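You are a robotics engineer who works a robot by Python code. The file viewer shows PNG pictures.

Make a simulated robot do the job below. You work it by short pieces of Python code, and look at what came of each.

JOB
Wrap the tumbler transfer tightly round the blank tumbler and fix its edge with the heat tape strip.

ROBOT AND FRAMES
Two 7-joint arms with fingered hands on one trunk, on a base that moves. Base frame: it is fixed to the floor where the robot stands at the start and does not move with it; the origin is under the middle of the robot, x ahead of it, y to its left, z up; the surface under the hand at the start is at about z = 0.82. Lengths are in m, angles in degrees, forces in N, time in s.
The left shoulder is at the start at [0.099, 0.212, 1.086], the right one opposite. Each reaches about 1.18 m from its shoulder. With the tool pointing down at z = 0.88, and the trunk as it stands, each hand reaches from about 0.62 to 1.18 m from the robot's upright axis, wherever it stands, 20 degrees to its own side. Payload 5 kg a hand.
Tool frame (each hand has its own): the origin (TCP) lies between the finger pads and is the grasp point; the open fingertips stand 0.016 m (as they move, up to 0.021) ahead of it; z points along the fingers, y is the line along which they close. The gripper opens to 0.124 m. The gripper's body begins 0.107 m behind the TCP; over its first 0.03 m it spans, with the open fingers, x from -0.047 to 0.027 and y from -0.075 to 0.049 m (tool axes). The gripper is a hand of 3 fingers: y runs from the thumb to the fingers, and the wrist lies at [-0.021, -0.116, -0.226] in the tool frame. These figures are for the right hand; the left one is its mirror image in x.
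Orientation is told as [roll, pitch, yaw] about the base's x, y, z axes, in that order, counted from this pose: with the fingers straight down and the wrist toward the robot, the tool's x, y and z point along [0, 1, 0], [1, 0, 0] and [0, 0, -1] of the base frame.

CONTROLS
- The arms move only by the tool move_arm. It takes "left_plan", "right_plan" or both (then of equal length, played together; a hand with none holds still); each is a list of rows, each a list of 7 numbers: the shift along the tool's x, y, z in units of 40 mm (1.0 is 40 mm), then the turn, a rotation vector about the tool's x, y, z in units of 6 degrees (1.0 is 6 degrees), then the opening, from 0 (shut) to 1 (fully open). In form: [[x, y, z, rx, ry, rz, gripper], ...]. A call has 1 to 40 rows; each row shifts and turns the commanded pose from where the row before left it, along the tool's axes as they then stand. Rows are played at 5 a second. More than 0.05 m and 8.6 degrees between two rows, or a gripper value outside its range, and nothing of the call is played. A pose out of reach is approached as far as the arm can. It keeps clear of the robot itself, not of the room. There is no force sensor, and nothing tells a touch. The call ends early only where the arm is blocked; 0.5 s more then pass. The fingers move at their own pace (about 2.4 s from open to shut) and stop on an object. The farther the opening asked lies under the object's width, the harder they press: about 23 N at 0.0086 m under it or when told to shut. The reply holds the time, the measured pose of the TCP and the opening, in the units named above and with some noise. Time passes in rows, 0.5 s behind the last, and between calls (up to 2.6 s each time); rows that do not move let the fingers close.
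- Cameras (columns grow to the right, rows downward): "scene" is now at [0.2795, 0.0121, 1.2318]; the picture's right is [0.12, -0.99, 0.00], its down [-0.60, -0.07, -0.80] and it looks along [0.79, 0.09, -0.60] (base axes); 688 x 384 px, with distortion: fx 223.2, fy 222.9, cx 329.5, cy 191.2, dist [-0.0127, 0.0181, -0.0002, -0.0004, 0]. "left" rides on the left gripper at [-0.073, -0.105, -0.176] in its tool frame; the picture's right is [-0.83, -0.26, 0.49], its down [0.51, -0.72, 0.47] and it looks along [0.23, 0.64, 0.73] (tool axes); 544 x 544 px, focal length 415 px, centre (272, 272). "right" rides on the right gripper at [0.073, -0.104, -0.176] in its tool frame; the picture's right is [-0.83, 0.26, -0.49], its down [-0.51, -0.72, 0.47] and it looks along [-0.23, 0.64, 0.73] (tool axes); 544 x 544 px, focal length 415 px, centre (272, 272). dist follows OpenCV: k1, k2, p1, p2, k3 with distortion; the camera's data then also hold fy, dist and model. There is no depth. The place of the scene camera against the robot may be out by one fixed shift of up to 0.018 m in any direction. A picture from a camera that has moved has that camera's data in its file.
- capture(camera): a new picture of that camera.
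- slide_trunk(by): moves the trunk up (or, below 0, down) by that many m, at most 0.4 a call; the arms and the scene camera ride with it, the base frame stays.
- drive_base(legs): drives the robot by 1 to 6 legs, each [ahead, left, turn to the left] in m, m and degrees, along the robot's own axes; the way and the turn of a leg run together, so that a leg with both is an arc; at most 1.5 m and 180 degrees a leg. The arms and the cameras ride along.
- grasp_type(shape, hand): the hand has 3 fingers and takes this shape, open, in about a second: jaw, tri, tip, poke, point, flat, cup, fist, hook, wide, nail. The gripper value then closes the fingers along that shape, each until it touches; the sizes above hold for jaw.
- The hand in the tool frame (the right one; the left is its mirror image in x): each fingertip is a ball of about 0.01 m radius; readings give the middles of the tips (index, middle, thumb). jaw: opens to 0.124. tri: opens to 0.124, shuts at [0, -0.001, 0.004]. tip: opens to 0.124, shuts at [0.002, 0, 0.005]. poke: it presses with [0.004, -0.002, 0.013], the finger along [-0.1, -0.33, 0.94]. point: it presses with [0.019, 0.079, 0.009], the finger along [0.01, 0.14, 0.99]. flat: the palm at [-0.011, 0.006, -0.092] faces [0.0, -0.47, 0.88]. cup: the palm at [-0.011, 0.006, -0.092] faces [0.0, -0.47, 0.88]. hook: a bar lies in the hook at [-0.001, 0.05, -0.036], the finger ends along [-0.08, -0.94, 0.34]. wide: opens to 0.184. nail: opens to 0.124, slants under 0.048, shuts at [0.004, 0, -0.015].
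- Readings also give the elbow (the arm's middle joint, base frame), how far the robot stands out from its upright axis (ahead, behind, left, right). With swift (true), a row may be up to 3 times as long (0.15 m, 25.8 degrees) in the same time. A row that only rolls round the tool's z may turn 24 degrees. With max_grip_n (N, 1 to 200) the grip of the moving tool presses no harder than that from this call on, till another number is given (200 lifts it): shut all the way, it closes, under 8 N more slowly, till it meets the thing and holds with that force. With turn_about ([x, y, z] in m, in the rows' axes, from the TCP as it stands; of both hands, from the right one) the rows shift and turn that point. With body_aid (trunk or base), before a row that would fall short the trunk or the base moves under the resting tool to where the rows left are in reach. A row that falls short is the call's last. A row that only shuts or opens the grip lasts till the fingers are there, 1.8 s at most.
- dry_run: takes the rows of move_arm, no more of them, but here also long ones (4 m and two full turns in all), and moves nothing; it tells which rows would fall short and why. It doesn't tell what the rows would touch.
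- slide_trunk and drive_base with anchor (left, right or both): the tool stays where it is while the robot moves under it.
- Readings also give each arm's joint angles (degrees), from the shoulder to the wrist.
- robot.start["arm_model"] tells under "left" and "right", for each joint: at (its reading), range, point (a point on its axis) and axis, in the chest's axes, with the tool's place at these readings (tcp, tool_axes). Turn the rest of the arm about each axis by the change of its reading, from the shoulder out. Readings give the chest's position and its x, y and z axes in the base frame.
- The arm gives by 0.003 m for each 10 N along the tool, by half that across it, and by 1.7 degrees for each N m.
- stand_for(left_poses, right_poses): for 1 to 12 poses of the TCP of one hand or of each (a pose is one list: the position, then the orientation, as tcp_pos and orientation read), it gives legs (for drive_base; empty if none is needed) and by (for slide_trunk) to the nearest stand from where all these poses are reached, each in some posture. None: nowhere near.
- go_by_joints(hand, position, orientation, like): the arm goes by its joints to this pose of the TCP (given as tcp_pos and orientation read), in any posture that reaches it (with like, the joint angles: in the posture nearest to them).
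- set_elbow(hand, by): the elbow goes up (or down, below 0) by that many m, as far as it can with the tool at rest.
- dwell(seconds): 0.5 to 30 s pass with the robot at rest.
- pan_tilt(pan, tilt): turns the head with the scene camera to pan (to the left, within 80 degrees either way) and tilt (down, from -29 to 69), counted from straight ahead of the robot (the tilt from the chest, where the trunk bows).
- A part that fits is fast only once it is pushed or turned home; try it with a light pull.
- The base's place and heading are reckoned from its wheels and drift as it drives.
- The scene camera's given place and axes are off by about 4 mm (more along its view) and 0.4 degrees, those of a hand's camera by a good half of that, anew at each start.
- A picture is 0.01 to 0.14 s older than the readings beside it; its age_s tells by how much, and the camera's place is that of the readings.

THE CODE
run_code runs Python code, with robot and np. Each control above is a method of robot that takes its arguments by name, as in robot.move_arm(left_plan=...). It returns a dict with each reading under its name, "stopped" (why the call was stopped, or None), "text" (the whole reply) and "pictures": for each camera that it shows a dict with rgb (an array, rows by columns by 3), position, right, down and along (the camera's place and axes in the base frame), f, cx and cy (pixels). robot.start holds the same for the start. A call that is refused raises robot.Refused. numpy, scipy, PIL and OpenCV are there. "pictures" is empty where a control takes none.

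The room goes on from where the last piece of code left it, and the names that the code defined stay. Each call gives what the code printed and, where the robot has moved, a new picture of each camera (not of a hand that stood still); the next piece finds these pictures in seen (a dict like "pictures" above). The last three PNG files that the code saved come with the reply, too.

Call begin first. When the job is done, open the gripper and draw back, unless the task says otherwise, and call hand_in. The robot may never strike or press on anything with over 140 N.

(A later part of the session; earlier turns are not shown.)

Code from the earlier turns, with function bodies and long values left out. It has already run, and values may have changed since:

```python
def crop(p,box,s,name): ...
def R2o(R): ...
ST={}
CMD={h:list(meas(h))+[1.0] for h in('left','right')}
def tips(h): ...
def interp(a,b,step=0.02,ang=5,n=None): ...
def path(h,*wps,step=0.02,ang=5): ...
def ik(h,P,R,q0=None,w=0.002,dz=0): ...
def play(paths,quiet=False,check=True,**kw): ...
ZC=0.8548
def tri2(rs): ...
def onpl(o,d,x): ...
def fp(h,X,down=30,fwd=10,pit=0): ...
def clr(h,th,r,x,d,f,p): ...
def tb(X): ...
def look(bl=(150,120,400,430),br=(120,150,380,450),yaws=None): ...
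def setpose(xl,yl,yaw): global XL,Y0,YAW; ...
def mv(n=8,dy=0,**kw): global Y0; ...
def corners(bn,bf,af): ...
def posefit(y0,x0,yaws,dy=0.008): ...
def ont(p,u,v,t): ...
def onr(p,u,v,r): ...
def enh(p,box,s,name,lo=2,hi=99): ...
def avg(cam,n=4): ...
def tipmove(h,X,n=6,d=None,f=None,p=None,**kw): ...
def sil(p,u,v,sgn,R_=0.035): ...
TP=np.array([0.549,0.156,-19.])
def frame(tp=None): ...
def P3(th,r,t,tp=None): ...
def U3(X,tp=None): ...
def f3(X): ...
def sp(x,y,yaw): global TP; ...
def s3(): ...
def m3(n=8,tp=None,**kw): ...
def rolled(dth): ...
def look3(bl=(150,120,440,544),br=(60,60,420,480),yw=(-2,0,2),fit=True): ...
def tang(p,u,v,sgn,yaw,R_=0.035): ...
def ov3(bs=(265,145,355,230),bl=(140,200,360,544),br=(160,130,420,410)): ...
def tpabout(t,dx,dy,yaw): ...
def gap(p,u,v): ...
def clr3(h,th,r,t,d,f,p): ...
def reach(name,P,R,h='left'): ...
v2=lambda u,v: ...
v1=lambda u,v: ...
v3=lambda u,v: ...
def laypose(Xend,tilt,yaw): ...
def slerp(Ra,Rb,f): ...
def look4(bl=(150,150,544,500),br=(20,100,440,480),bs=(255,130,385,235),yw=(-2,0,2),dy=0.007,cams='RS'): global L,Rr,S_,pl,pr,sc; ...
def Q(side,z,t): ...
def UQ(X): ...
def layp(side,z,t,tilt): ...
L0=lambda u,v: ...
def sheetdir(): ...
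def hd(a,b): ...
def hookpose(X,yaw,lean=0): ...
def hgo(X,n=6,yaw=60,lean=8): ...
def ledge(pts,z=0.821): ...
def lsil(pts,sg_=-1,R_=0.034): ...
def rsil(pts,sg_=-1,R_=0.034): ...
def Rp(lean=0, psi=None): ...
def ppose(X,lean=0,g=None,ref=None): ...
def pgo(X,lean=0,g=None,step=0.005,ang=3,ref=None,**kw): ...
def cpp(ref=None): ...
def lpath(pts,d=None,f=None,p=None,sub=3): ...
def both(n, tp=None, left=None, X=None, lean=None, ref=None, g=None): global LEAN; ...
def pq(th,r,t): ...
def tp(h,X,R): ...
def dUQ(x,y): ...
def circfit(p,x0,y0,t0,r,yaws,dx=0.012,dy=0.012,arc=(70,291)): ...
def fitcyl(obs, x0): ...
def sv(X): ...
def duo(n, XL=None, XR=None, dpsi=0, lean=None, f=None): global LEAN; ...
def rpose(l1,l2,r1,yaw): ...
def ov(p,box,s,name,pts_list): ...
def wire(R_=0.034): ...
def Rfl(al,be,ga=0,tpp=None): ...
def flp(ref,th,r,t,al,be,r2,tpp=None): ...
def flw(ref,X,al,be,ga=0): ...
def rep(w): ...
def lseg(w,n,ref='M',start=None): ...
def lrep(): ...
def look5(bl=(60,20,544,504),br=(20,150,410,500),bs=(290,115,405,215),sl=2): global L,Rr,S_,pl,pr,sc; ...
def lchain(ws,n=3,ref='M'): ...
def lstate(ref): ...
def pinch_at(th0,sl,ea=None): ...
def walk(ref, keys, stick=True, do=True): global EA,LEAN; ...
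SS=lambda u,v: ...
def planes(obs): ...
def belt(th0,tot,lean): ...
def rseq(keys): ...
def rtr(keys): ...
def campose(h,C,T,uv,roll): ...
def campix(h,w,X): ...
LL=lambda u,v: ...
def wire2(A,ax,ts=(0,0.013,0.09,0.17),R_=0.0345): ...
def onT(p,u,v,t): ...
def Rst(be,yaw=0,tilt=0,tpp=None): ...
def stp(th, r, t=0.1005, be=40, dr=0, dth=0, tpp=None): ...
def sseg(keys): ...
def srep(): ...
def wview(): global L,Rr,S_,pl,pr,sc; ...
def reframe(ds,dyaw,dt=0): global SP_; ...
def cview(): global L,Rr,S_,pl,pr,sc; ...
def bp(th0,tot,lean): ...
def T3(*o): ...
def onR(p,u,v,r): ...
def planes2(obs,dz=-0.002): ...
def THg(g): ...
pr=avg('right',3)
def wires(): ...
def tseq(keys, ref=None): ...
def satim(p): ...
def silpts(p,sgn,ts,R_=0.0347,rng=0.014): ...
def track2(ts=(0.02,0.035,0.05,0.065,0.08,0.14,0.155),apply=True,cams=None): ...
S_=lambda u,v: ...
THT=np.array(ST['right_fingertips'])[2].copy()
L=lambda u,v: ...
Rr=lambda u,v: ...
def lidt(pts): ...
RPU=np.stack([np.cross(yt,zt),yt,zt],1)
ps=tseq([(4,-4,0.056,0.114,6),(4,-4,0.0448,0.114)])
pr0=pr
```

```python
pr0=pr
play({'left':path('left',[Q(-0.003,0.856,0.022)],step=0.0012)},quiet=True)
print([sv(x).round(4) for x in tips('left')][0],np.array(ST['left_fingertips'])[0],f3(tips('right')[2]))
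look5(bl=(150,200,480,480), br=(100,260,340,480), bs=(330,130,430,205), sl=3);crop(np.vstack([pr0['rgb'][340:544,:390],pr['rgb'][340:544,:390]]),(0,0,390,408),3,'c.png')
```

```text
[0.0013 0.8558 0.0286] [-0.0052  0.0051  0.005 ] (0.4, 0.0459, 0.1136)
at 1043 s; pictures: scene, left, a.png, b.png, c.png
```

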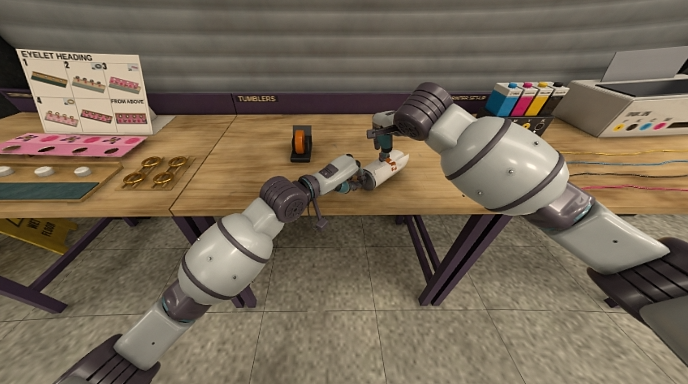

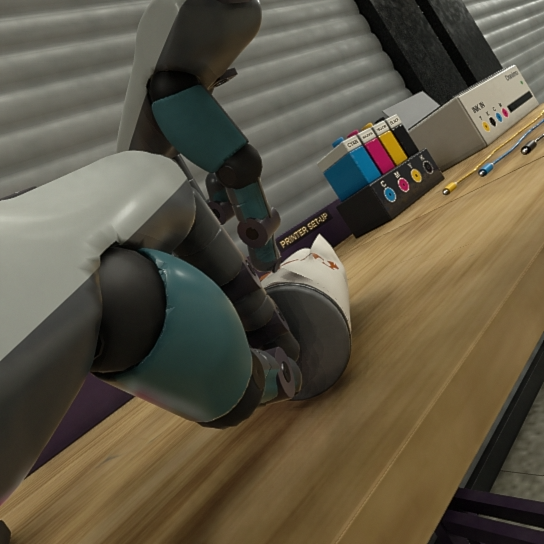

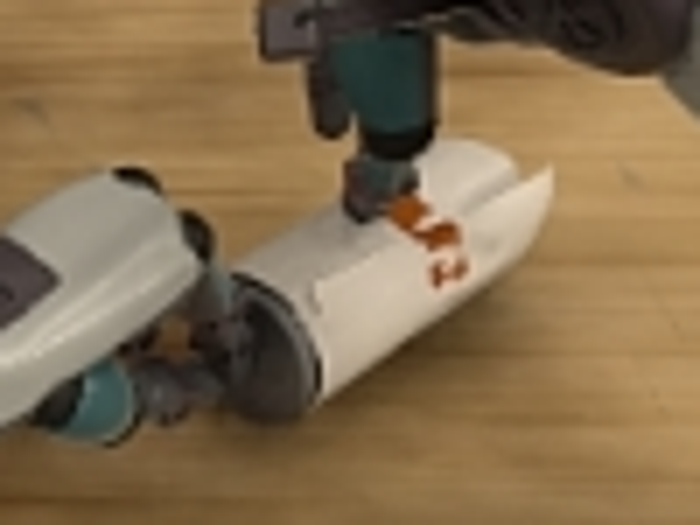

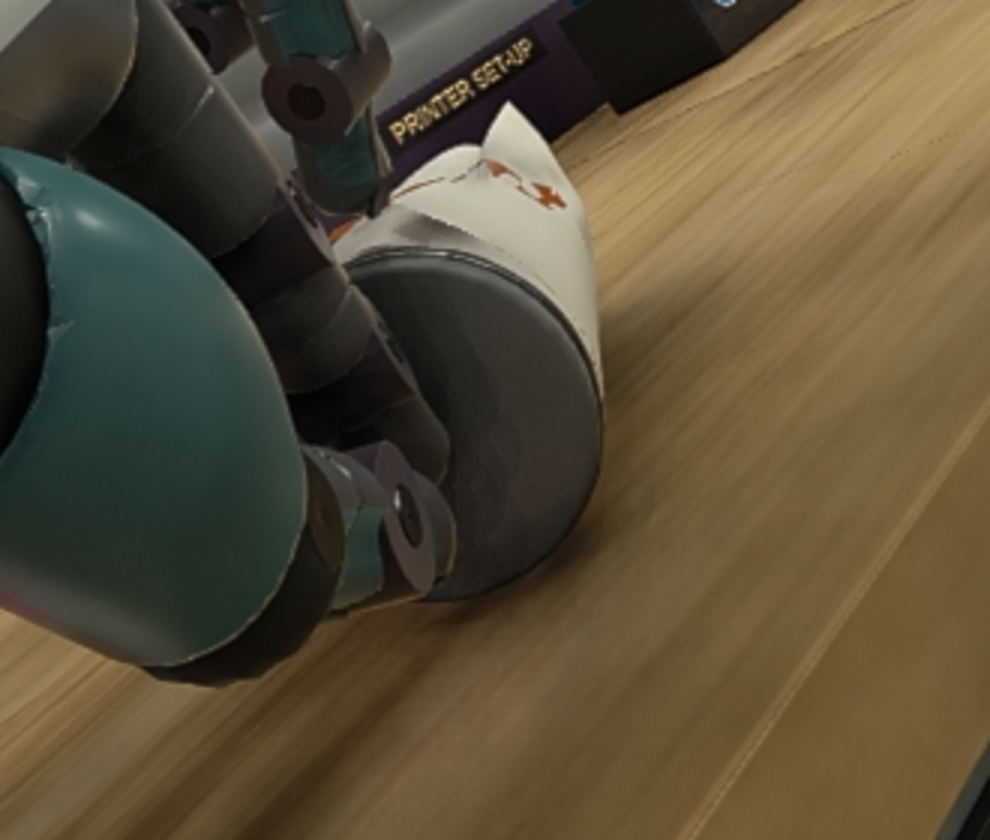

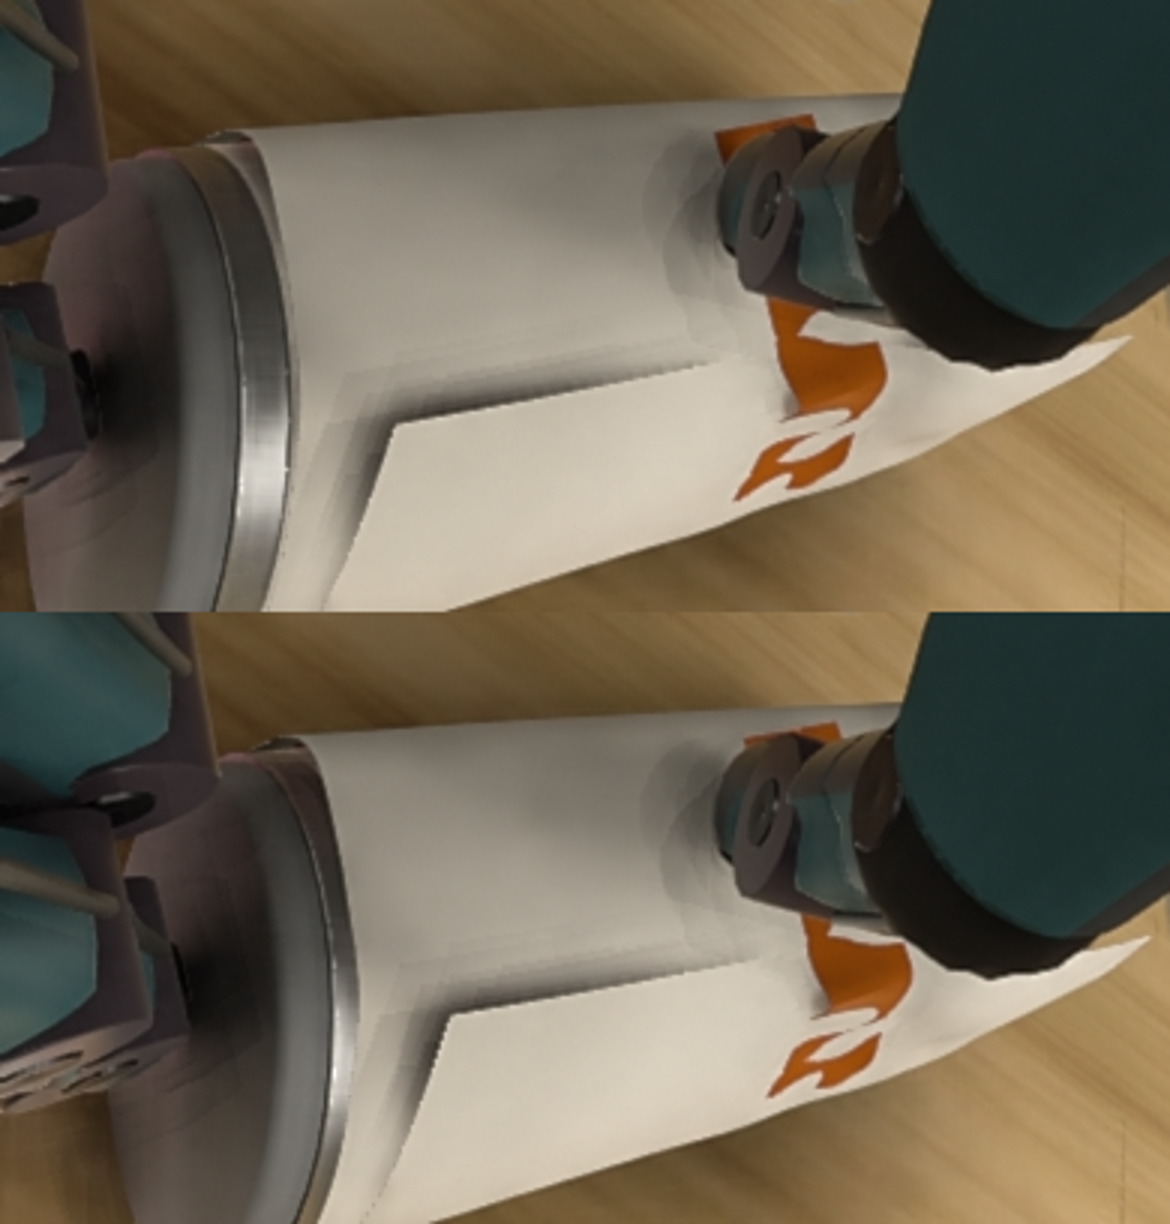

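```python
play({'left':path('left',[Q(-0.003,0.858,-0.02)],[Q(-0.02,0.93,-0.07)],step=0.012)},quiet=True)
play({'right':tseq([(3,-3,0.056,0.114),(4,5,0.11,0.114)])},quiet=True)
c_,a_,s_=frame();n=c_+a_*0.039;sp(n[0],n[1],TP[2])
pl=avg('left',2);pr=avg('right',2);sc=avg('scene',2)
ov(pl,(200,250,420,470),4,'b.png',wires());ov(pr,(0,300,400,544),2.5,'c.png',wires());ov(sc,(345,135,435,200),9,'a.png',wires())
print(TP,R2o(CMD['right'][1]),ST['right_joint angles'])
for side,dz,t in ((0.0,0.14,0.40),(0.06,0.14,0.38),(0.12,0.13,0.35),(0.17,0.13,0.30)):
  for uv in ((130,330),(130,430),(272,450)):
    for roll in (-60,-30,0,30,60):
        w=campose('right',Q(side,ZC+dz,t),Q(0,ZC,0.15),uv,roll);q,e,ea_,pts=ik('right',w[0],w[1])
        if e<1 and ea_<0.5 and w[0][2]>0.92: print(side,dz,t,uv,roll,q,sv(w[0]).round(3),pts[-2].round(3))
```

```text
[  0.6698  -0.0209 -47.3248] [ -5.5353 -14.6153   8.9615] [93.0, 41.4, -47.6, 110.6, 35.1, -82.0, 39.6]
0.17 0.13 0.3 (130, 430) -60 [ 103.   18.   -1.   23.   91. -108.  -87.] [-0.015  0.934  0.198] [ 0.844 -0.398  1.008]
at 1047 s; pictures: scene, right, left, b.png, c.png, a.png
```

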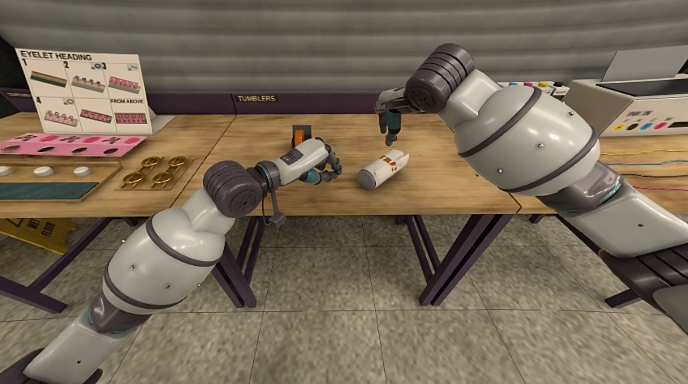

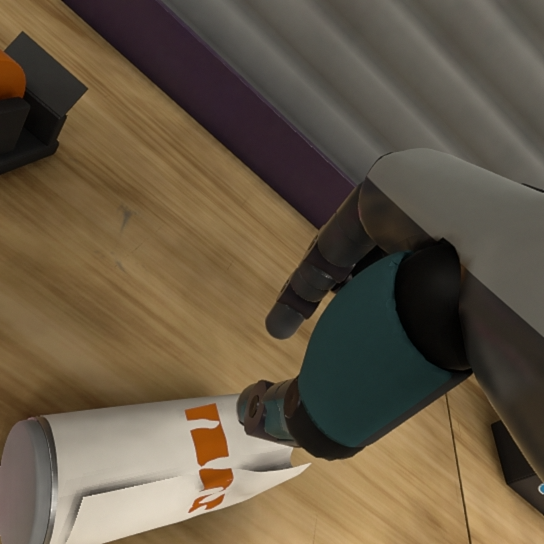

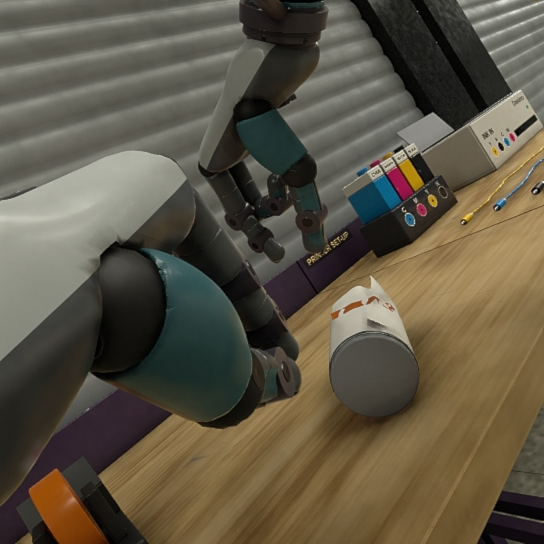

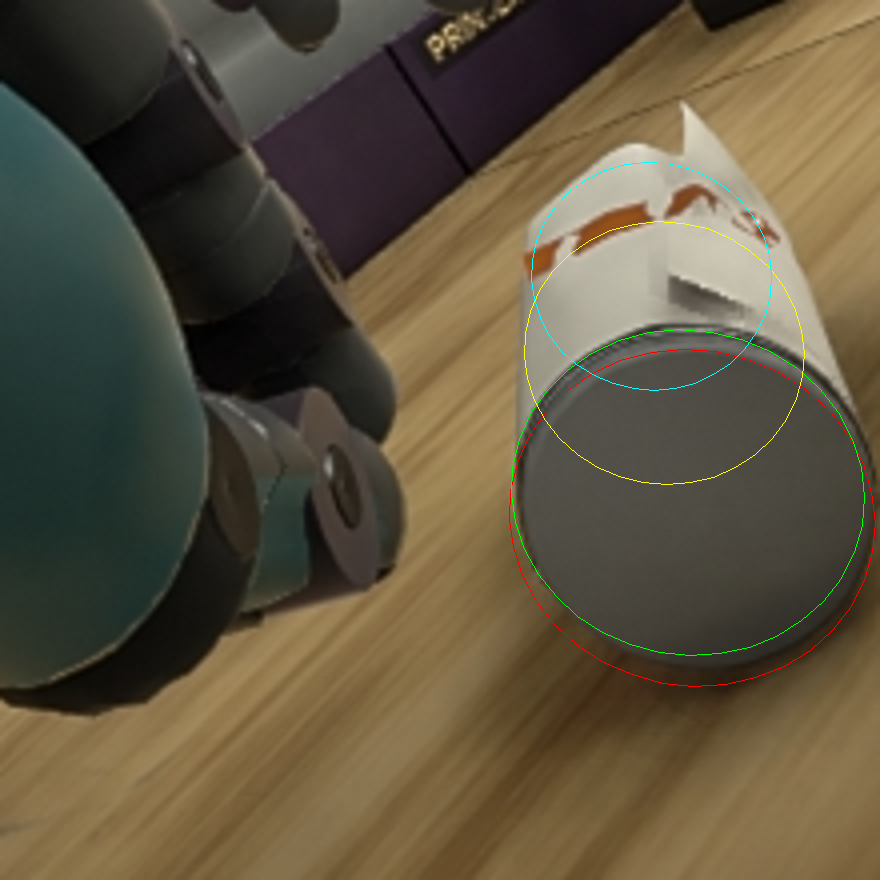

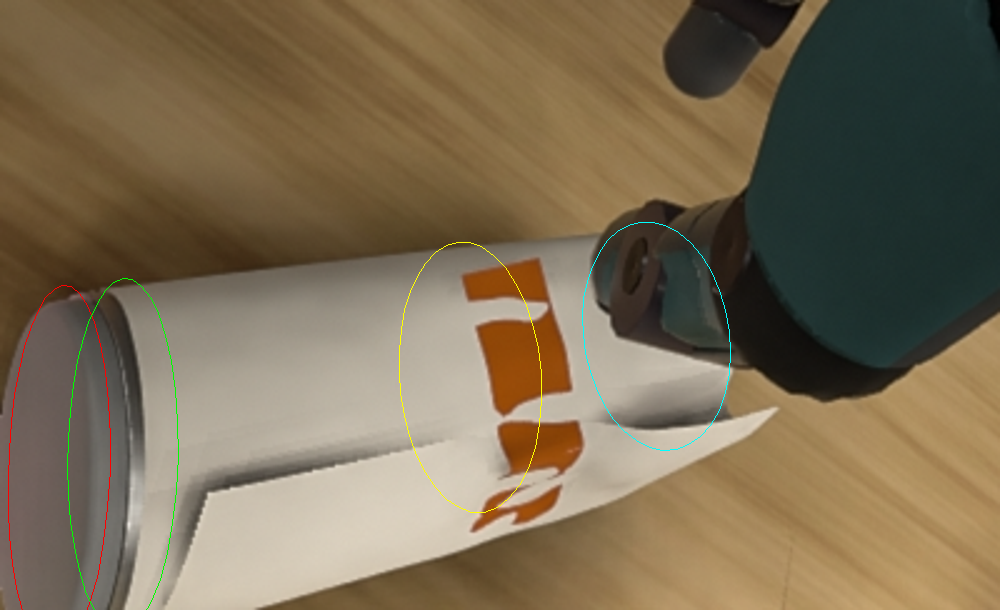

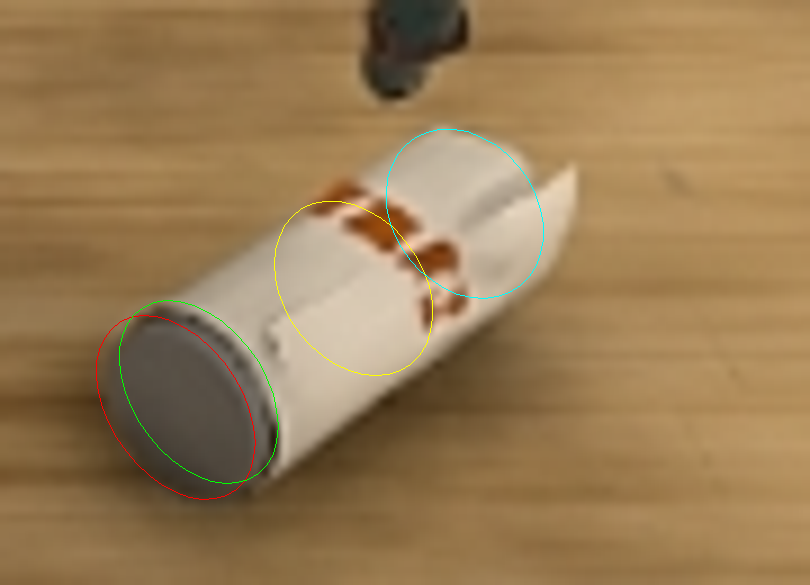

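```python
track2(ts=(0.035,0.05,0.065,0.08,0.09),apply=False)
play({'right':tseq([(5,15,0.056,0.085),(4,15,0.0452,0.085)])},quiet=True);print(f3(tips('right')[2]))
c_,a_,s_=frame();Ra,g=CMD['right'][1:];ps=[]
for ph in np.linspace(0,50,15)[1:]:
    n=c_-s_*0.035*np.radians(ph);tq=np.array([n[0],n[1],TP[2]]);ps.append([P3(15-0.76*ph,0.0452,0.085,tq)-Ra@THT,Ra,g])
play({'right':ps},quiet=True);sp(*tq);print(f3(tips('right')[2]))
play({'right':tseq([(3,-23,0.056,0.085),(4,-10,0.09,0.10)])},quiet=True)
def aview():
    global pl,pr,sc,L,Rr,S_
    pl=avg('left',2);pr=avg('right',2);sc=avg('scene',2)
    ov(pl,(280,240,440,420),6,'b.png',wires());ov(pr,(0,300,400,544),3,'c.png',wires());ov(sc,(345,125,435,195),10,'a.png',wires())
    L=lambda u,v:(pl,280+u/6,240+v/6);Rr=lambda u,v:(pr,u/3,300+v/3);S_=lambda u,v:(sc,345+u/10,125+v/10)
aview()
```

```text
side at lid, base (mm) [ 1.5 -3.8] [-0.2 -0.7 -1.1 -1.6 -1.9  1.3  1.3  1.5  1.1  0.9]
(17.9, 0.0469, 0.0849)
(-20.2, 0.0460, 0.0835)
at 1054 s; pictures: scene, right, b.png, c.png, a.png
```

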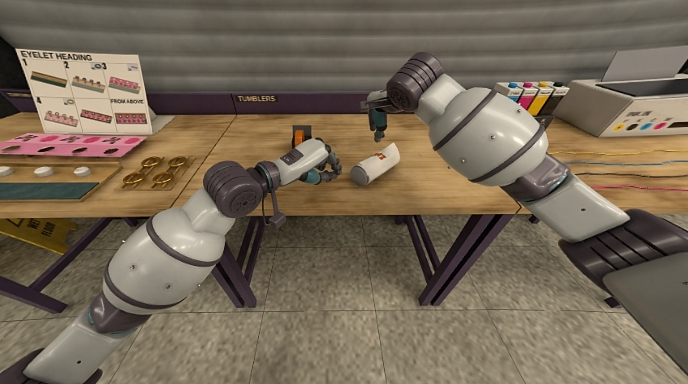

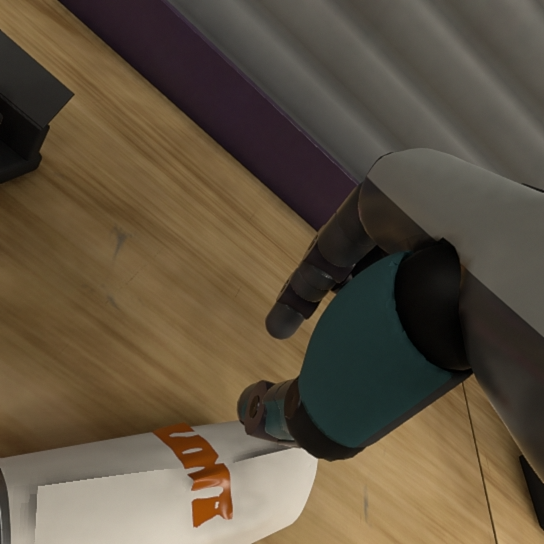

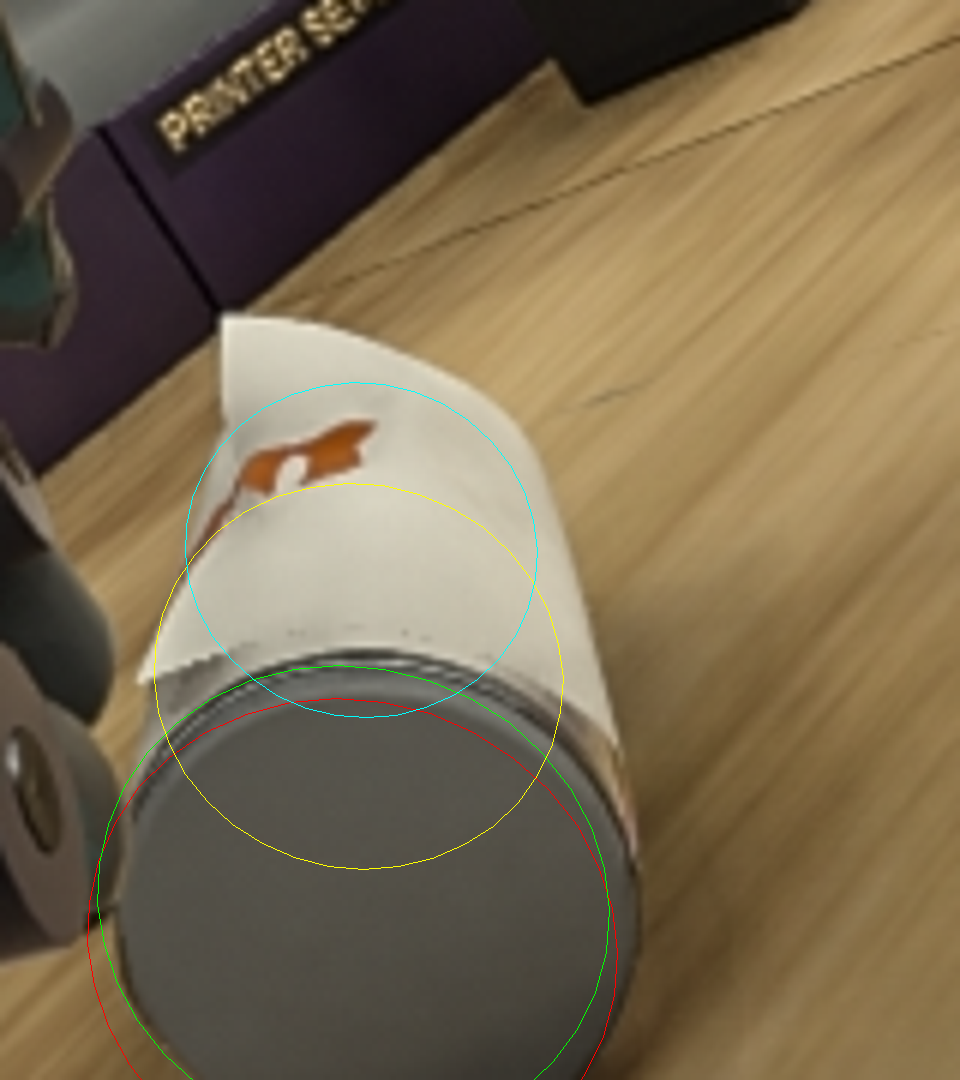

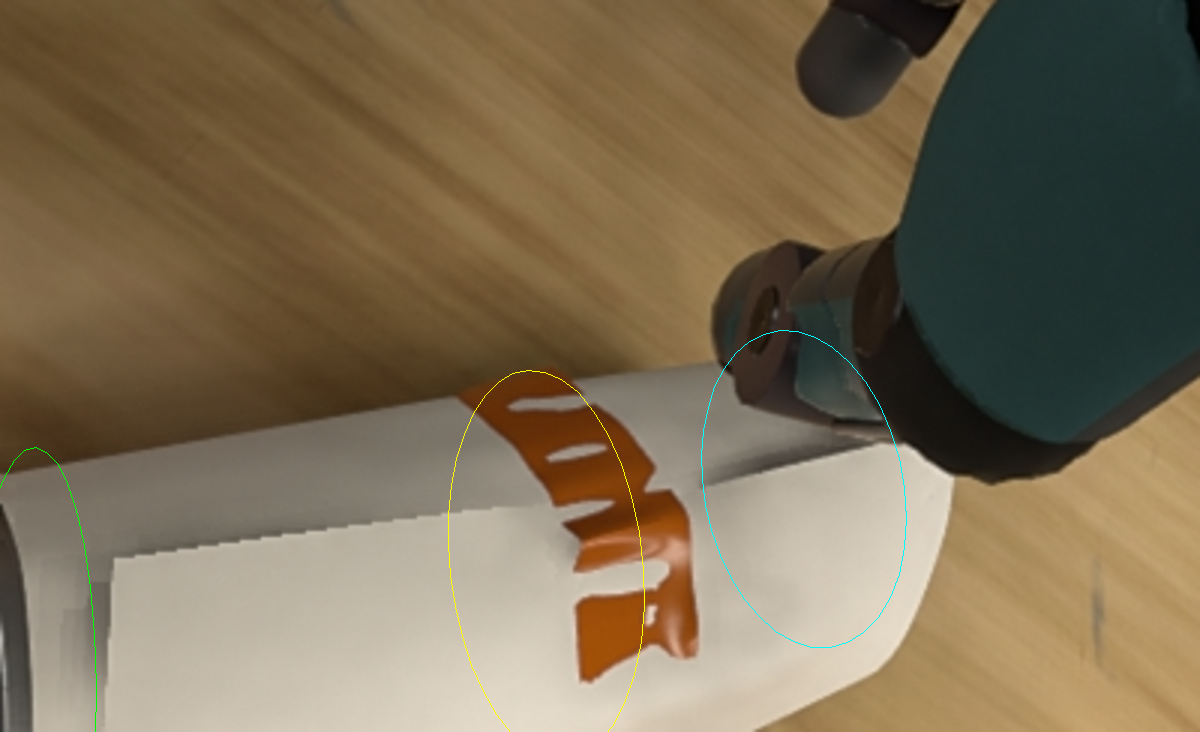

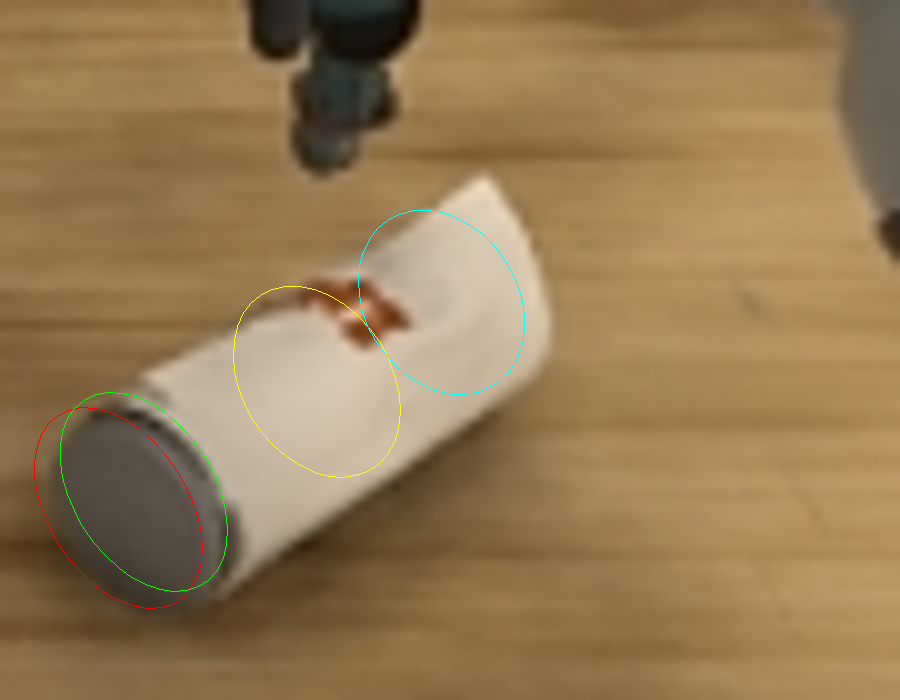

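```python
c_,a_,s_=frame();n=c_+s_*0.0048+a_*0.001;sp(n[0],n[1],TP[2])
T3(L(222,315),S_(485,175));T3(L(137,682),Rr(114,558));T3(Rr(583,681),S_(365,350))
for q in ((270,316),(330,326),(400,352),(470,385),(515,420),(548,480)): print(f3(onT(*L(*q),0.176)))
for q in ((950,480),(940,560),(915,620),(885,665)): print('R',f3(onT(*Rr(*q),0.176)))
```

```text
(-1.0, 0.0528, 0.1717) [-0.0009  0.0528  0.1717] [0.0017, 0.0017]
(-16.6, 0.0429, 0.0127) [-0.0122  0.0411  0.0127] [0.0001, 0.0001]
(31.9, 0.0392, 0.0825) [0.0207 0.0332 0.0825] [0.0009, 0.0009]
(5.9, 0.0483, 0.1760)
(19.0, 0.0425, 0.1760)
(38.3, 0.0365, 0.1760)
(62.4, 0.0345, 0.1760)
(80.9, 0.0346, 0.1760)
(103.7, 0.0342, 0.1760)
R (12.6, 0.0400, 0.1760)
R (37.9, 0.0356, 0.1760)
R (63.8, 0.0339, 0.1760)
R (87.4, 0.0362, 0.1760)
at 1054 s; pictures: none, as the robot has not moved
```

```python
play({'right':tseq([(5,5,0.075,0.158,-6),(3,6,0.058,0.158),(6,6,0.044,0.158),(2,6,0.044,0.158)])},quiet=True);print(f3(tips('right')[2]))
aview()
```

```text
(8.0, 0.0479, 0.1587)
at 1058 s; pictures: scene, right, b.png, c.png, a.png
```

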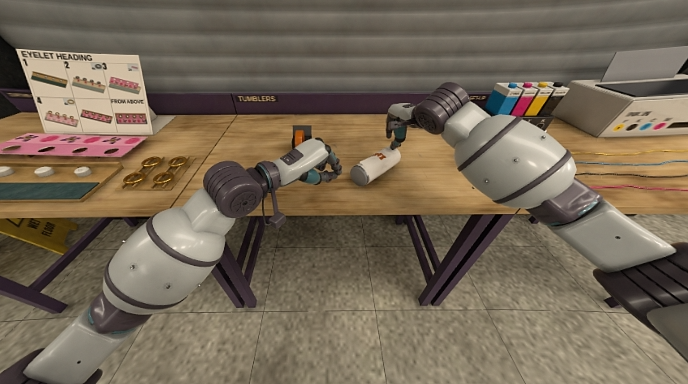

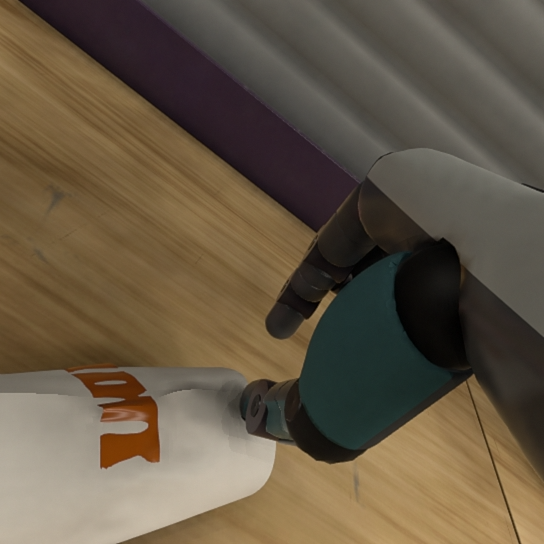

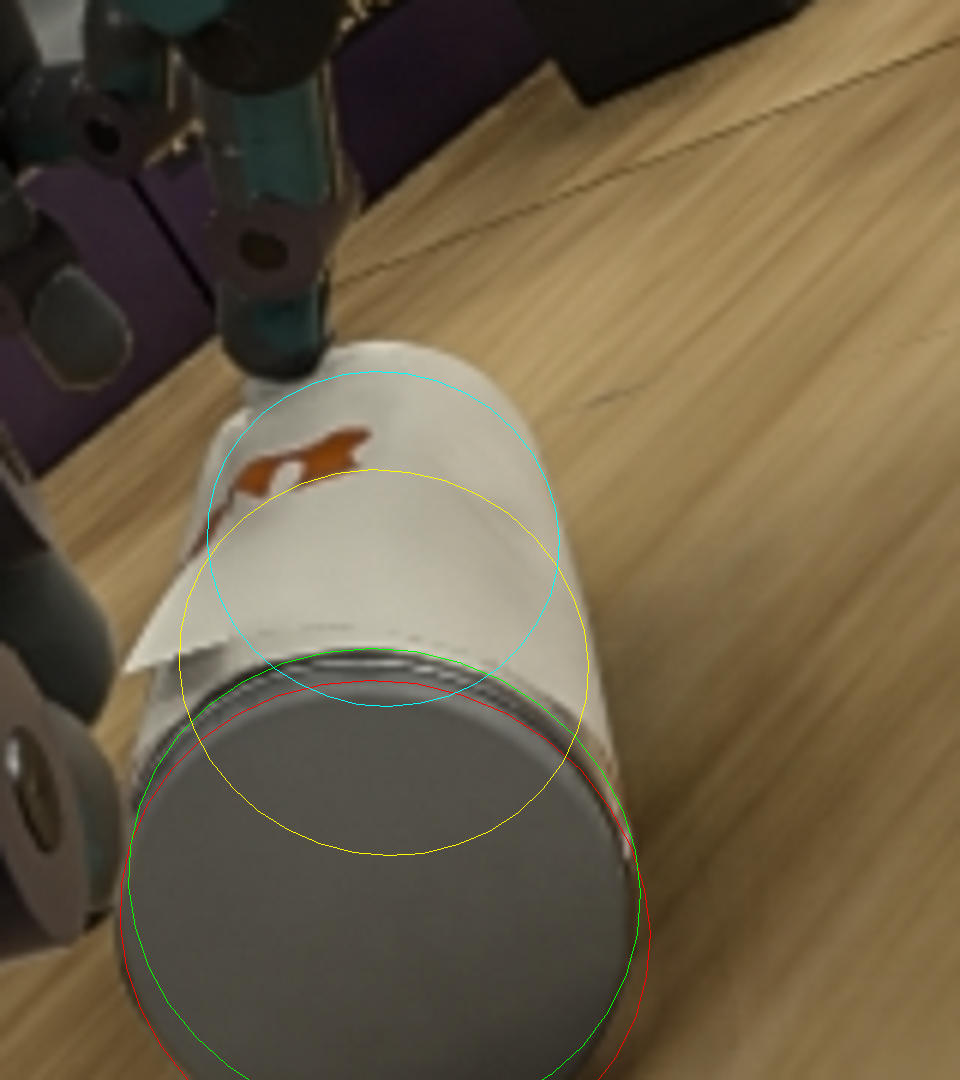

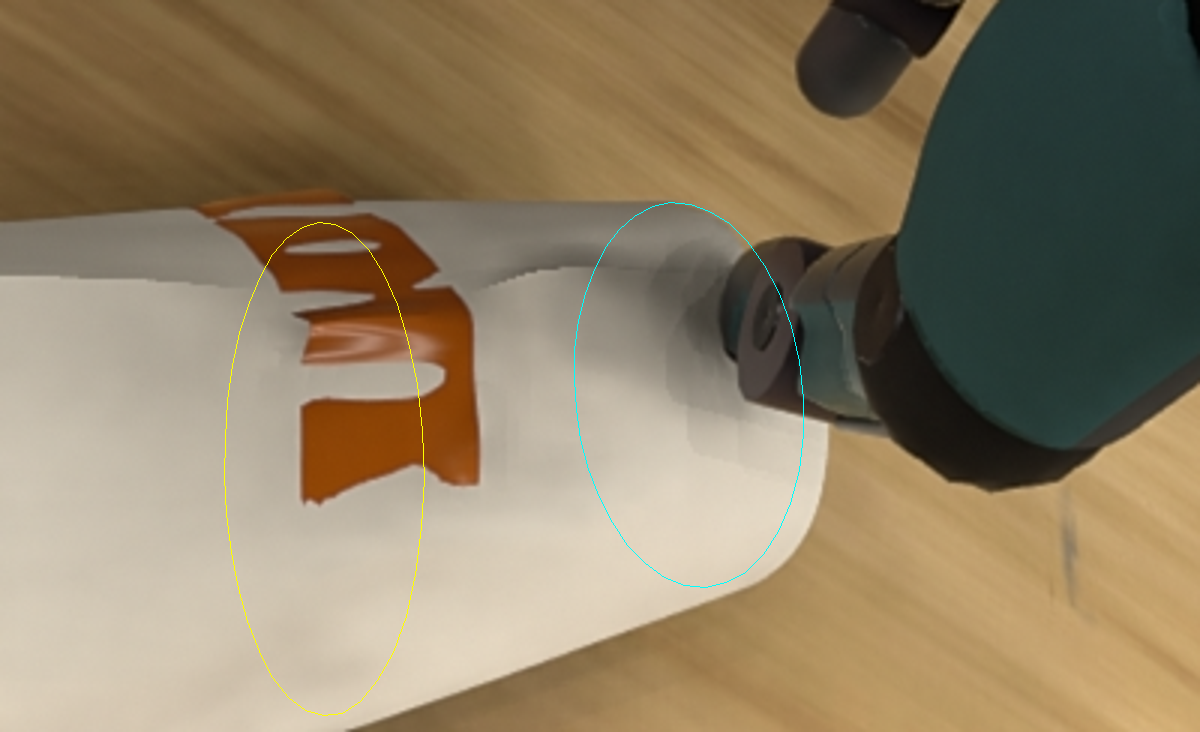

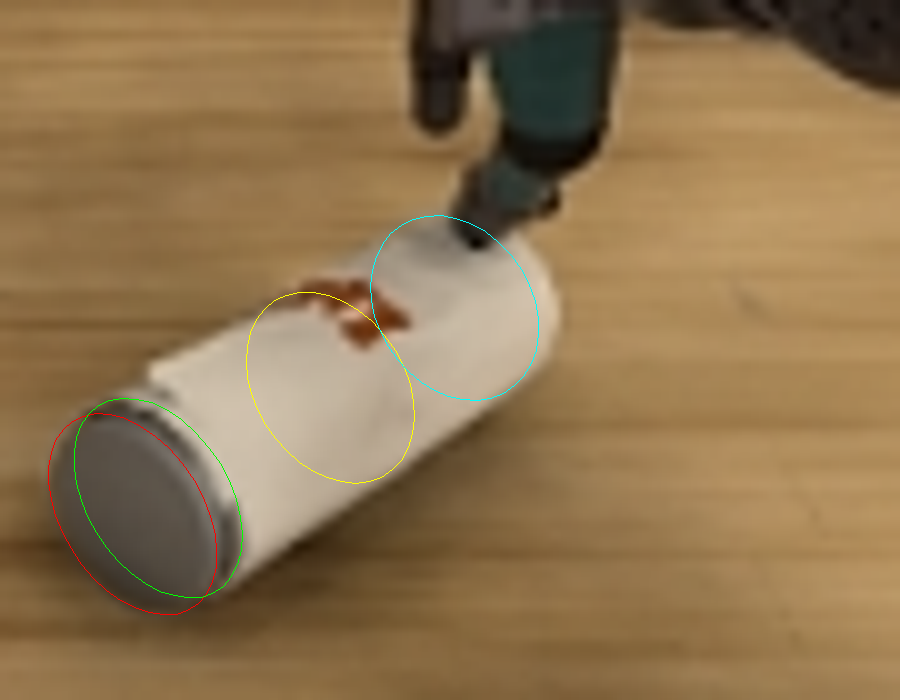

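```python
play({'right':tseq([(3,6,0.054,0.158),(2,15,0.055,0.158),(4,15,0.044,0.158),(2,15,0.044,0.158),(3,15,0.055,0.158),(3,9,0.055,0.143),(4,9,0.044,0.143),(2,9,0.044,0.143),(3,9,0.058,0.143),(4,9,0.095,0.143)])},quiet=True)
aview()
```

```text
at 1065 s; pictures: scene, right, b.png, c.png, a.png
```

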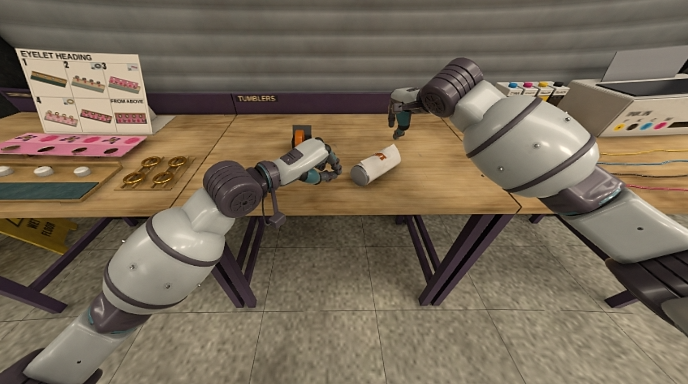

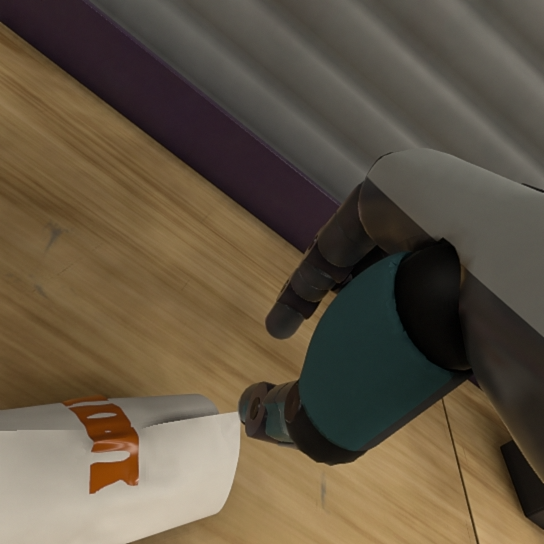

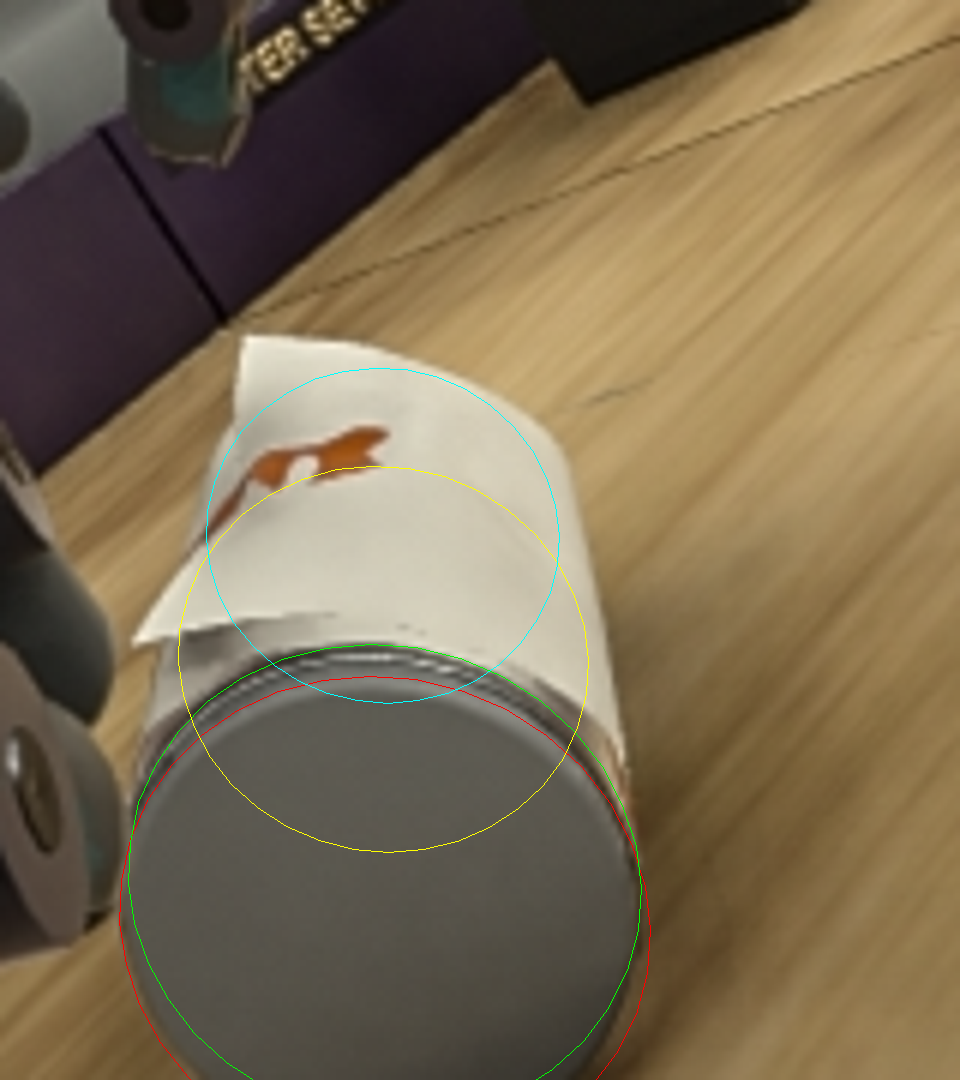

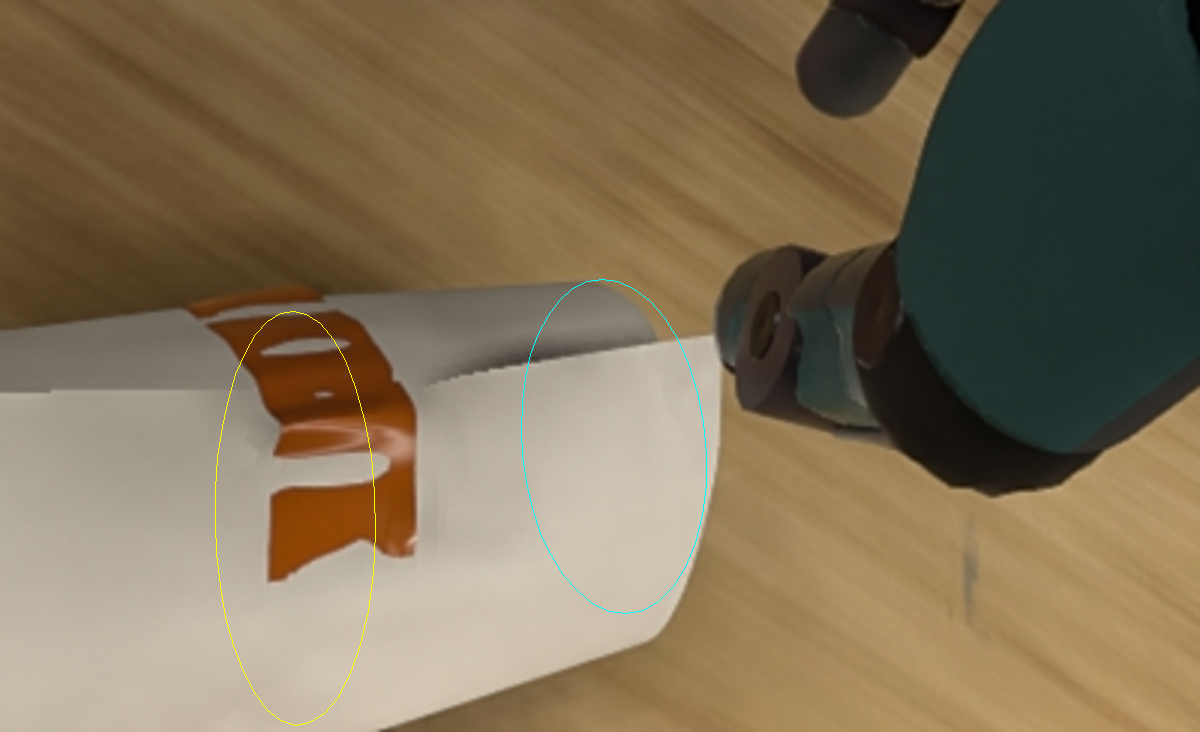

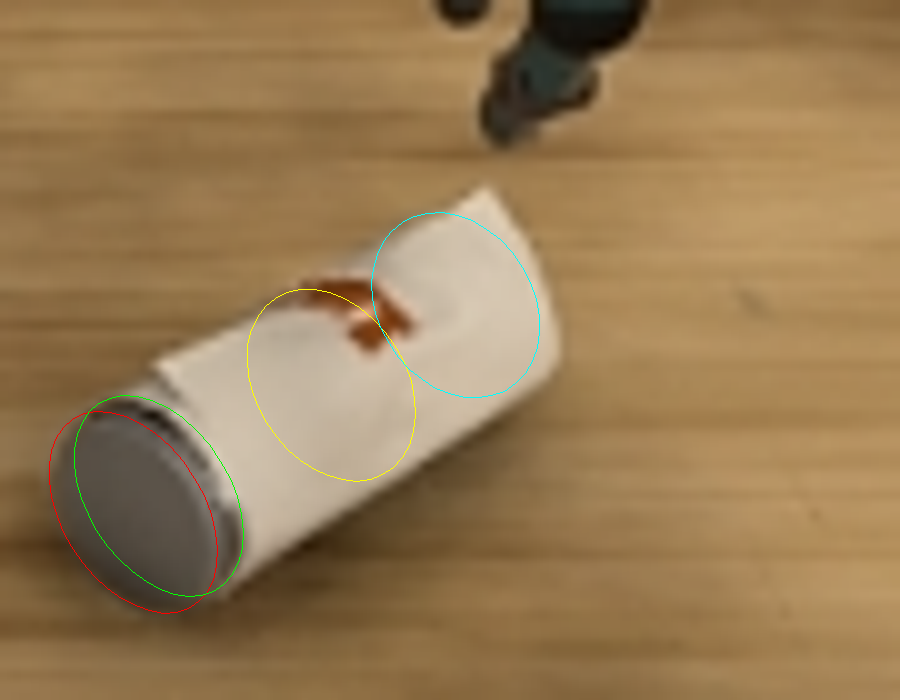

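```python
T3(L(243,336),S_(485,185));T3(L(243,336),Rr(722,334));T3(L(132,641),S_(157,362));T3(Rr(270,581),S_(370,355))
for q in ((300,338),(370,347),(440,375),(510,408),(555,440),(575,480)): print(f3(onT(*L(*q),0.172)))
crop(avg('right',3),(0,370,260,544),4.5,'c.png')
```

```text
(-1.0, 0.0470, 0.1735) [-0.0008  0.047   0.1735] [0.001, 0.001]
(-0.1, 0.0482, 0.1688) [-0.0001  0.0482  0.1688] [0.0008, 0.0008]
(-13.6, 0.0453, 0.0182) [-0.0106  0.044   0.0182] [0.0012, 0.0012]
(34.4, 0.0394, 0.0819) [0.0223 0.0325 0.0819] [0.0013, 0.0013]
(10.7, 0.0425, 0.1720)
(29.1, 0.0379, 0.1720)
(51.5, 0.0344, 0.1720)
(75.7, 0.0359, 0.1720)
(91.5, 0.0387, 0.1720)
(104.5, 0.0390, 0.1720)
at 1065 s; pictures: c.png
```

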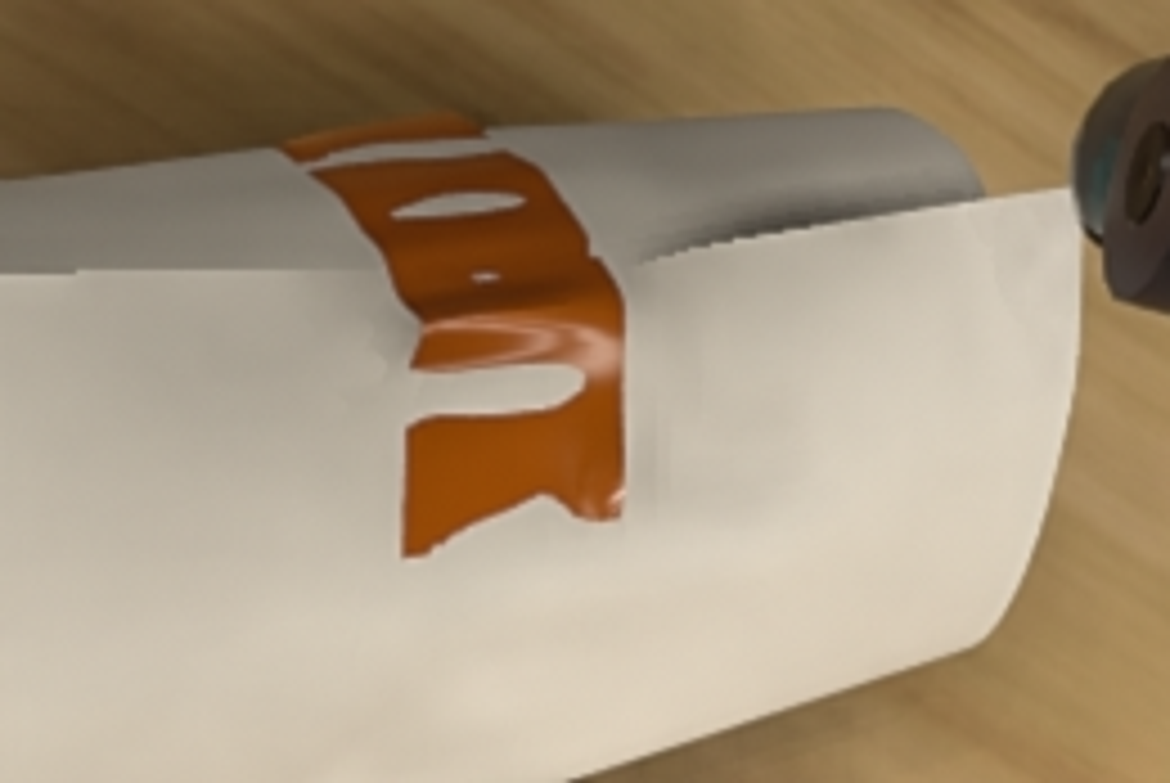

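```python
pr=avg('right',3);Rr=lambda u,v:(pr,u/4.5,370+v/4.5)
for nm,q in (('end near',(405,555)),('end far',(620,520)),('band near',(408,428)),('band far',(625,400)),('tent near',(422,325)),('tent far',(622,315)),('edge near',(385,268)),('edge far',(592,255)),('tab end n',(277,148)),('tab end f',(470,118))): print(nm,f3(onR(*Rr(*q),0.0385)))
```

```text
end near (32.9, 0.0385, 0.0814)
end far (35.8, 0.0385, 0.1045)
band near (15.6, 0.0385, 0.0818)
band far (18.1, 0.0385, 0.1053)
tent near (0.9, 0.0385, 0.0844)
tent far (4.8, 0.0385, 0.1063)
edge near (-9.5, 0.0385, 0.0819)
edge far (-6.4, 0.0385, 0.1046)
tab end n (-44.0, 0.0385, 0.0770)
tab end f (-52.2, 0.0385, 0.1014)
at 1065 s; pictures: none, as the robot has not moved
```

```python
play({'right':tseq([(4,22,0.066,0.0935),(2,24,0.054,0.0935),(4,24,0.0452,0.0935),(2,24,0.0452,0.0935)])},quiet=True);print(f3(tips('right')[2]))
play({'right':tseq([(3,24,0.055,0.0935),(2,12,0.055,0.0935),(4,12,0.0455,0.0935),(2,12,0.0455,0.0935)])},quiet=True);print(f3(tips('right')[2]))
play({'right':tseq([(3,12,0.056,0.0935),(2,-4,0.056,0.0935,5),(4,-4,0.0455,0.0935),(2,-4,0.0455,0.0935)])},quiet=True);print(f3(tips('right')[2]))
play({'right':tseq([(3,-4,0.058,0.0935),(5,5,0.095,0.125)])},quiet=True)
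aview()
```

```text
(26.9, 0.0462, 0.0941)
(14.3, 0.0487, 0.0924)
(-3.7, 0.0497, 0.0928)
at 1075 s; pictures: scene, right, b.png, c.png, a.png
```

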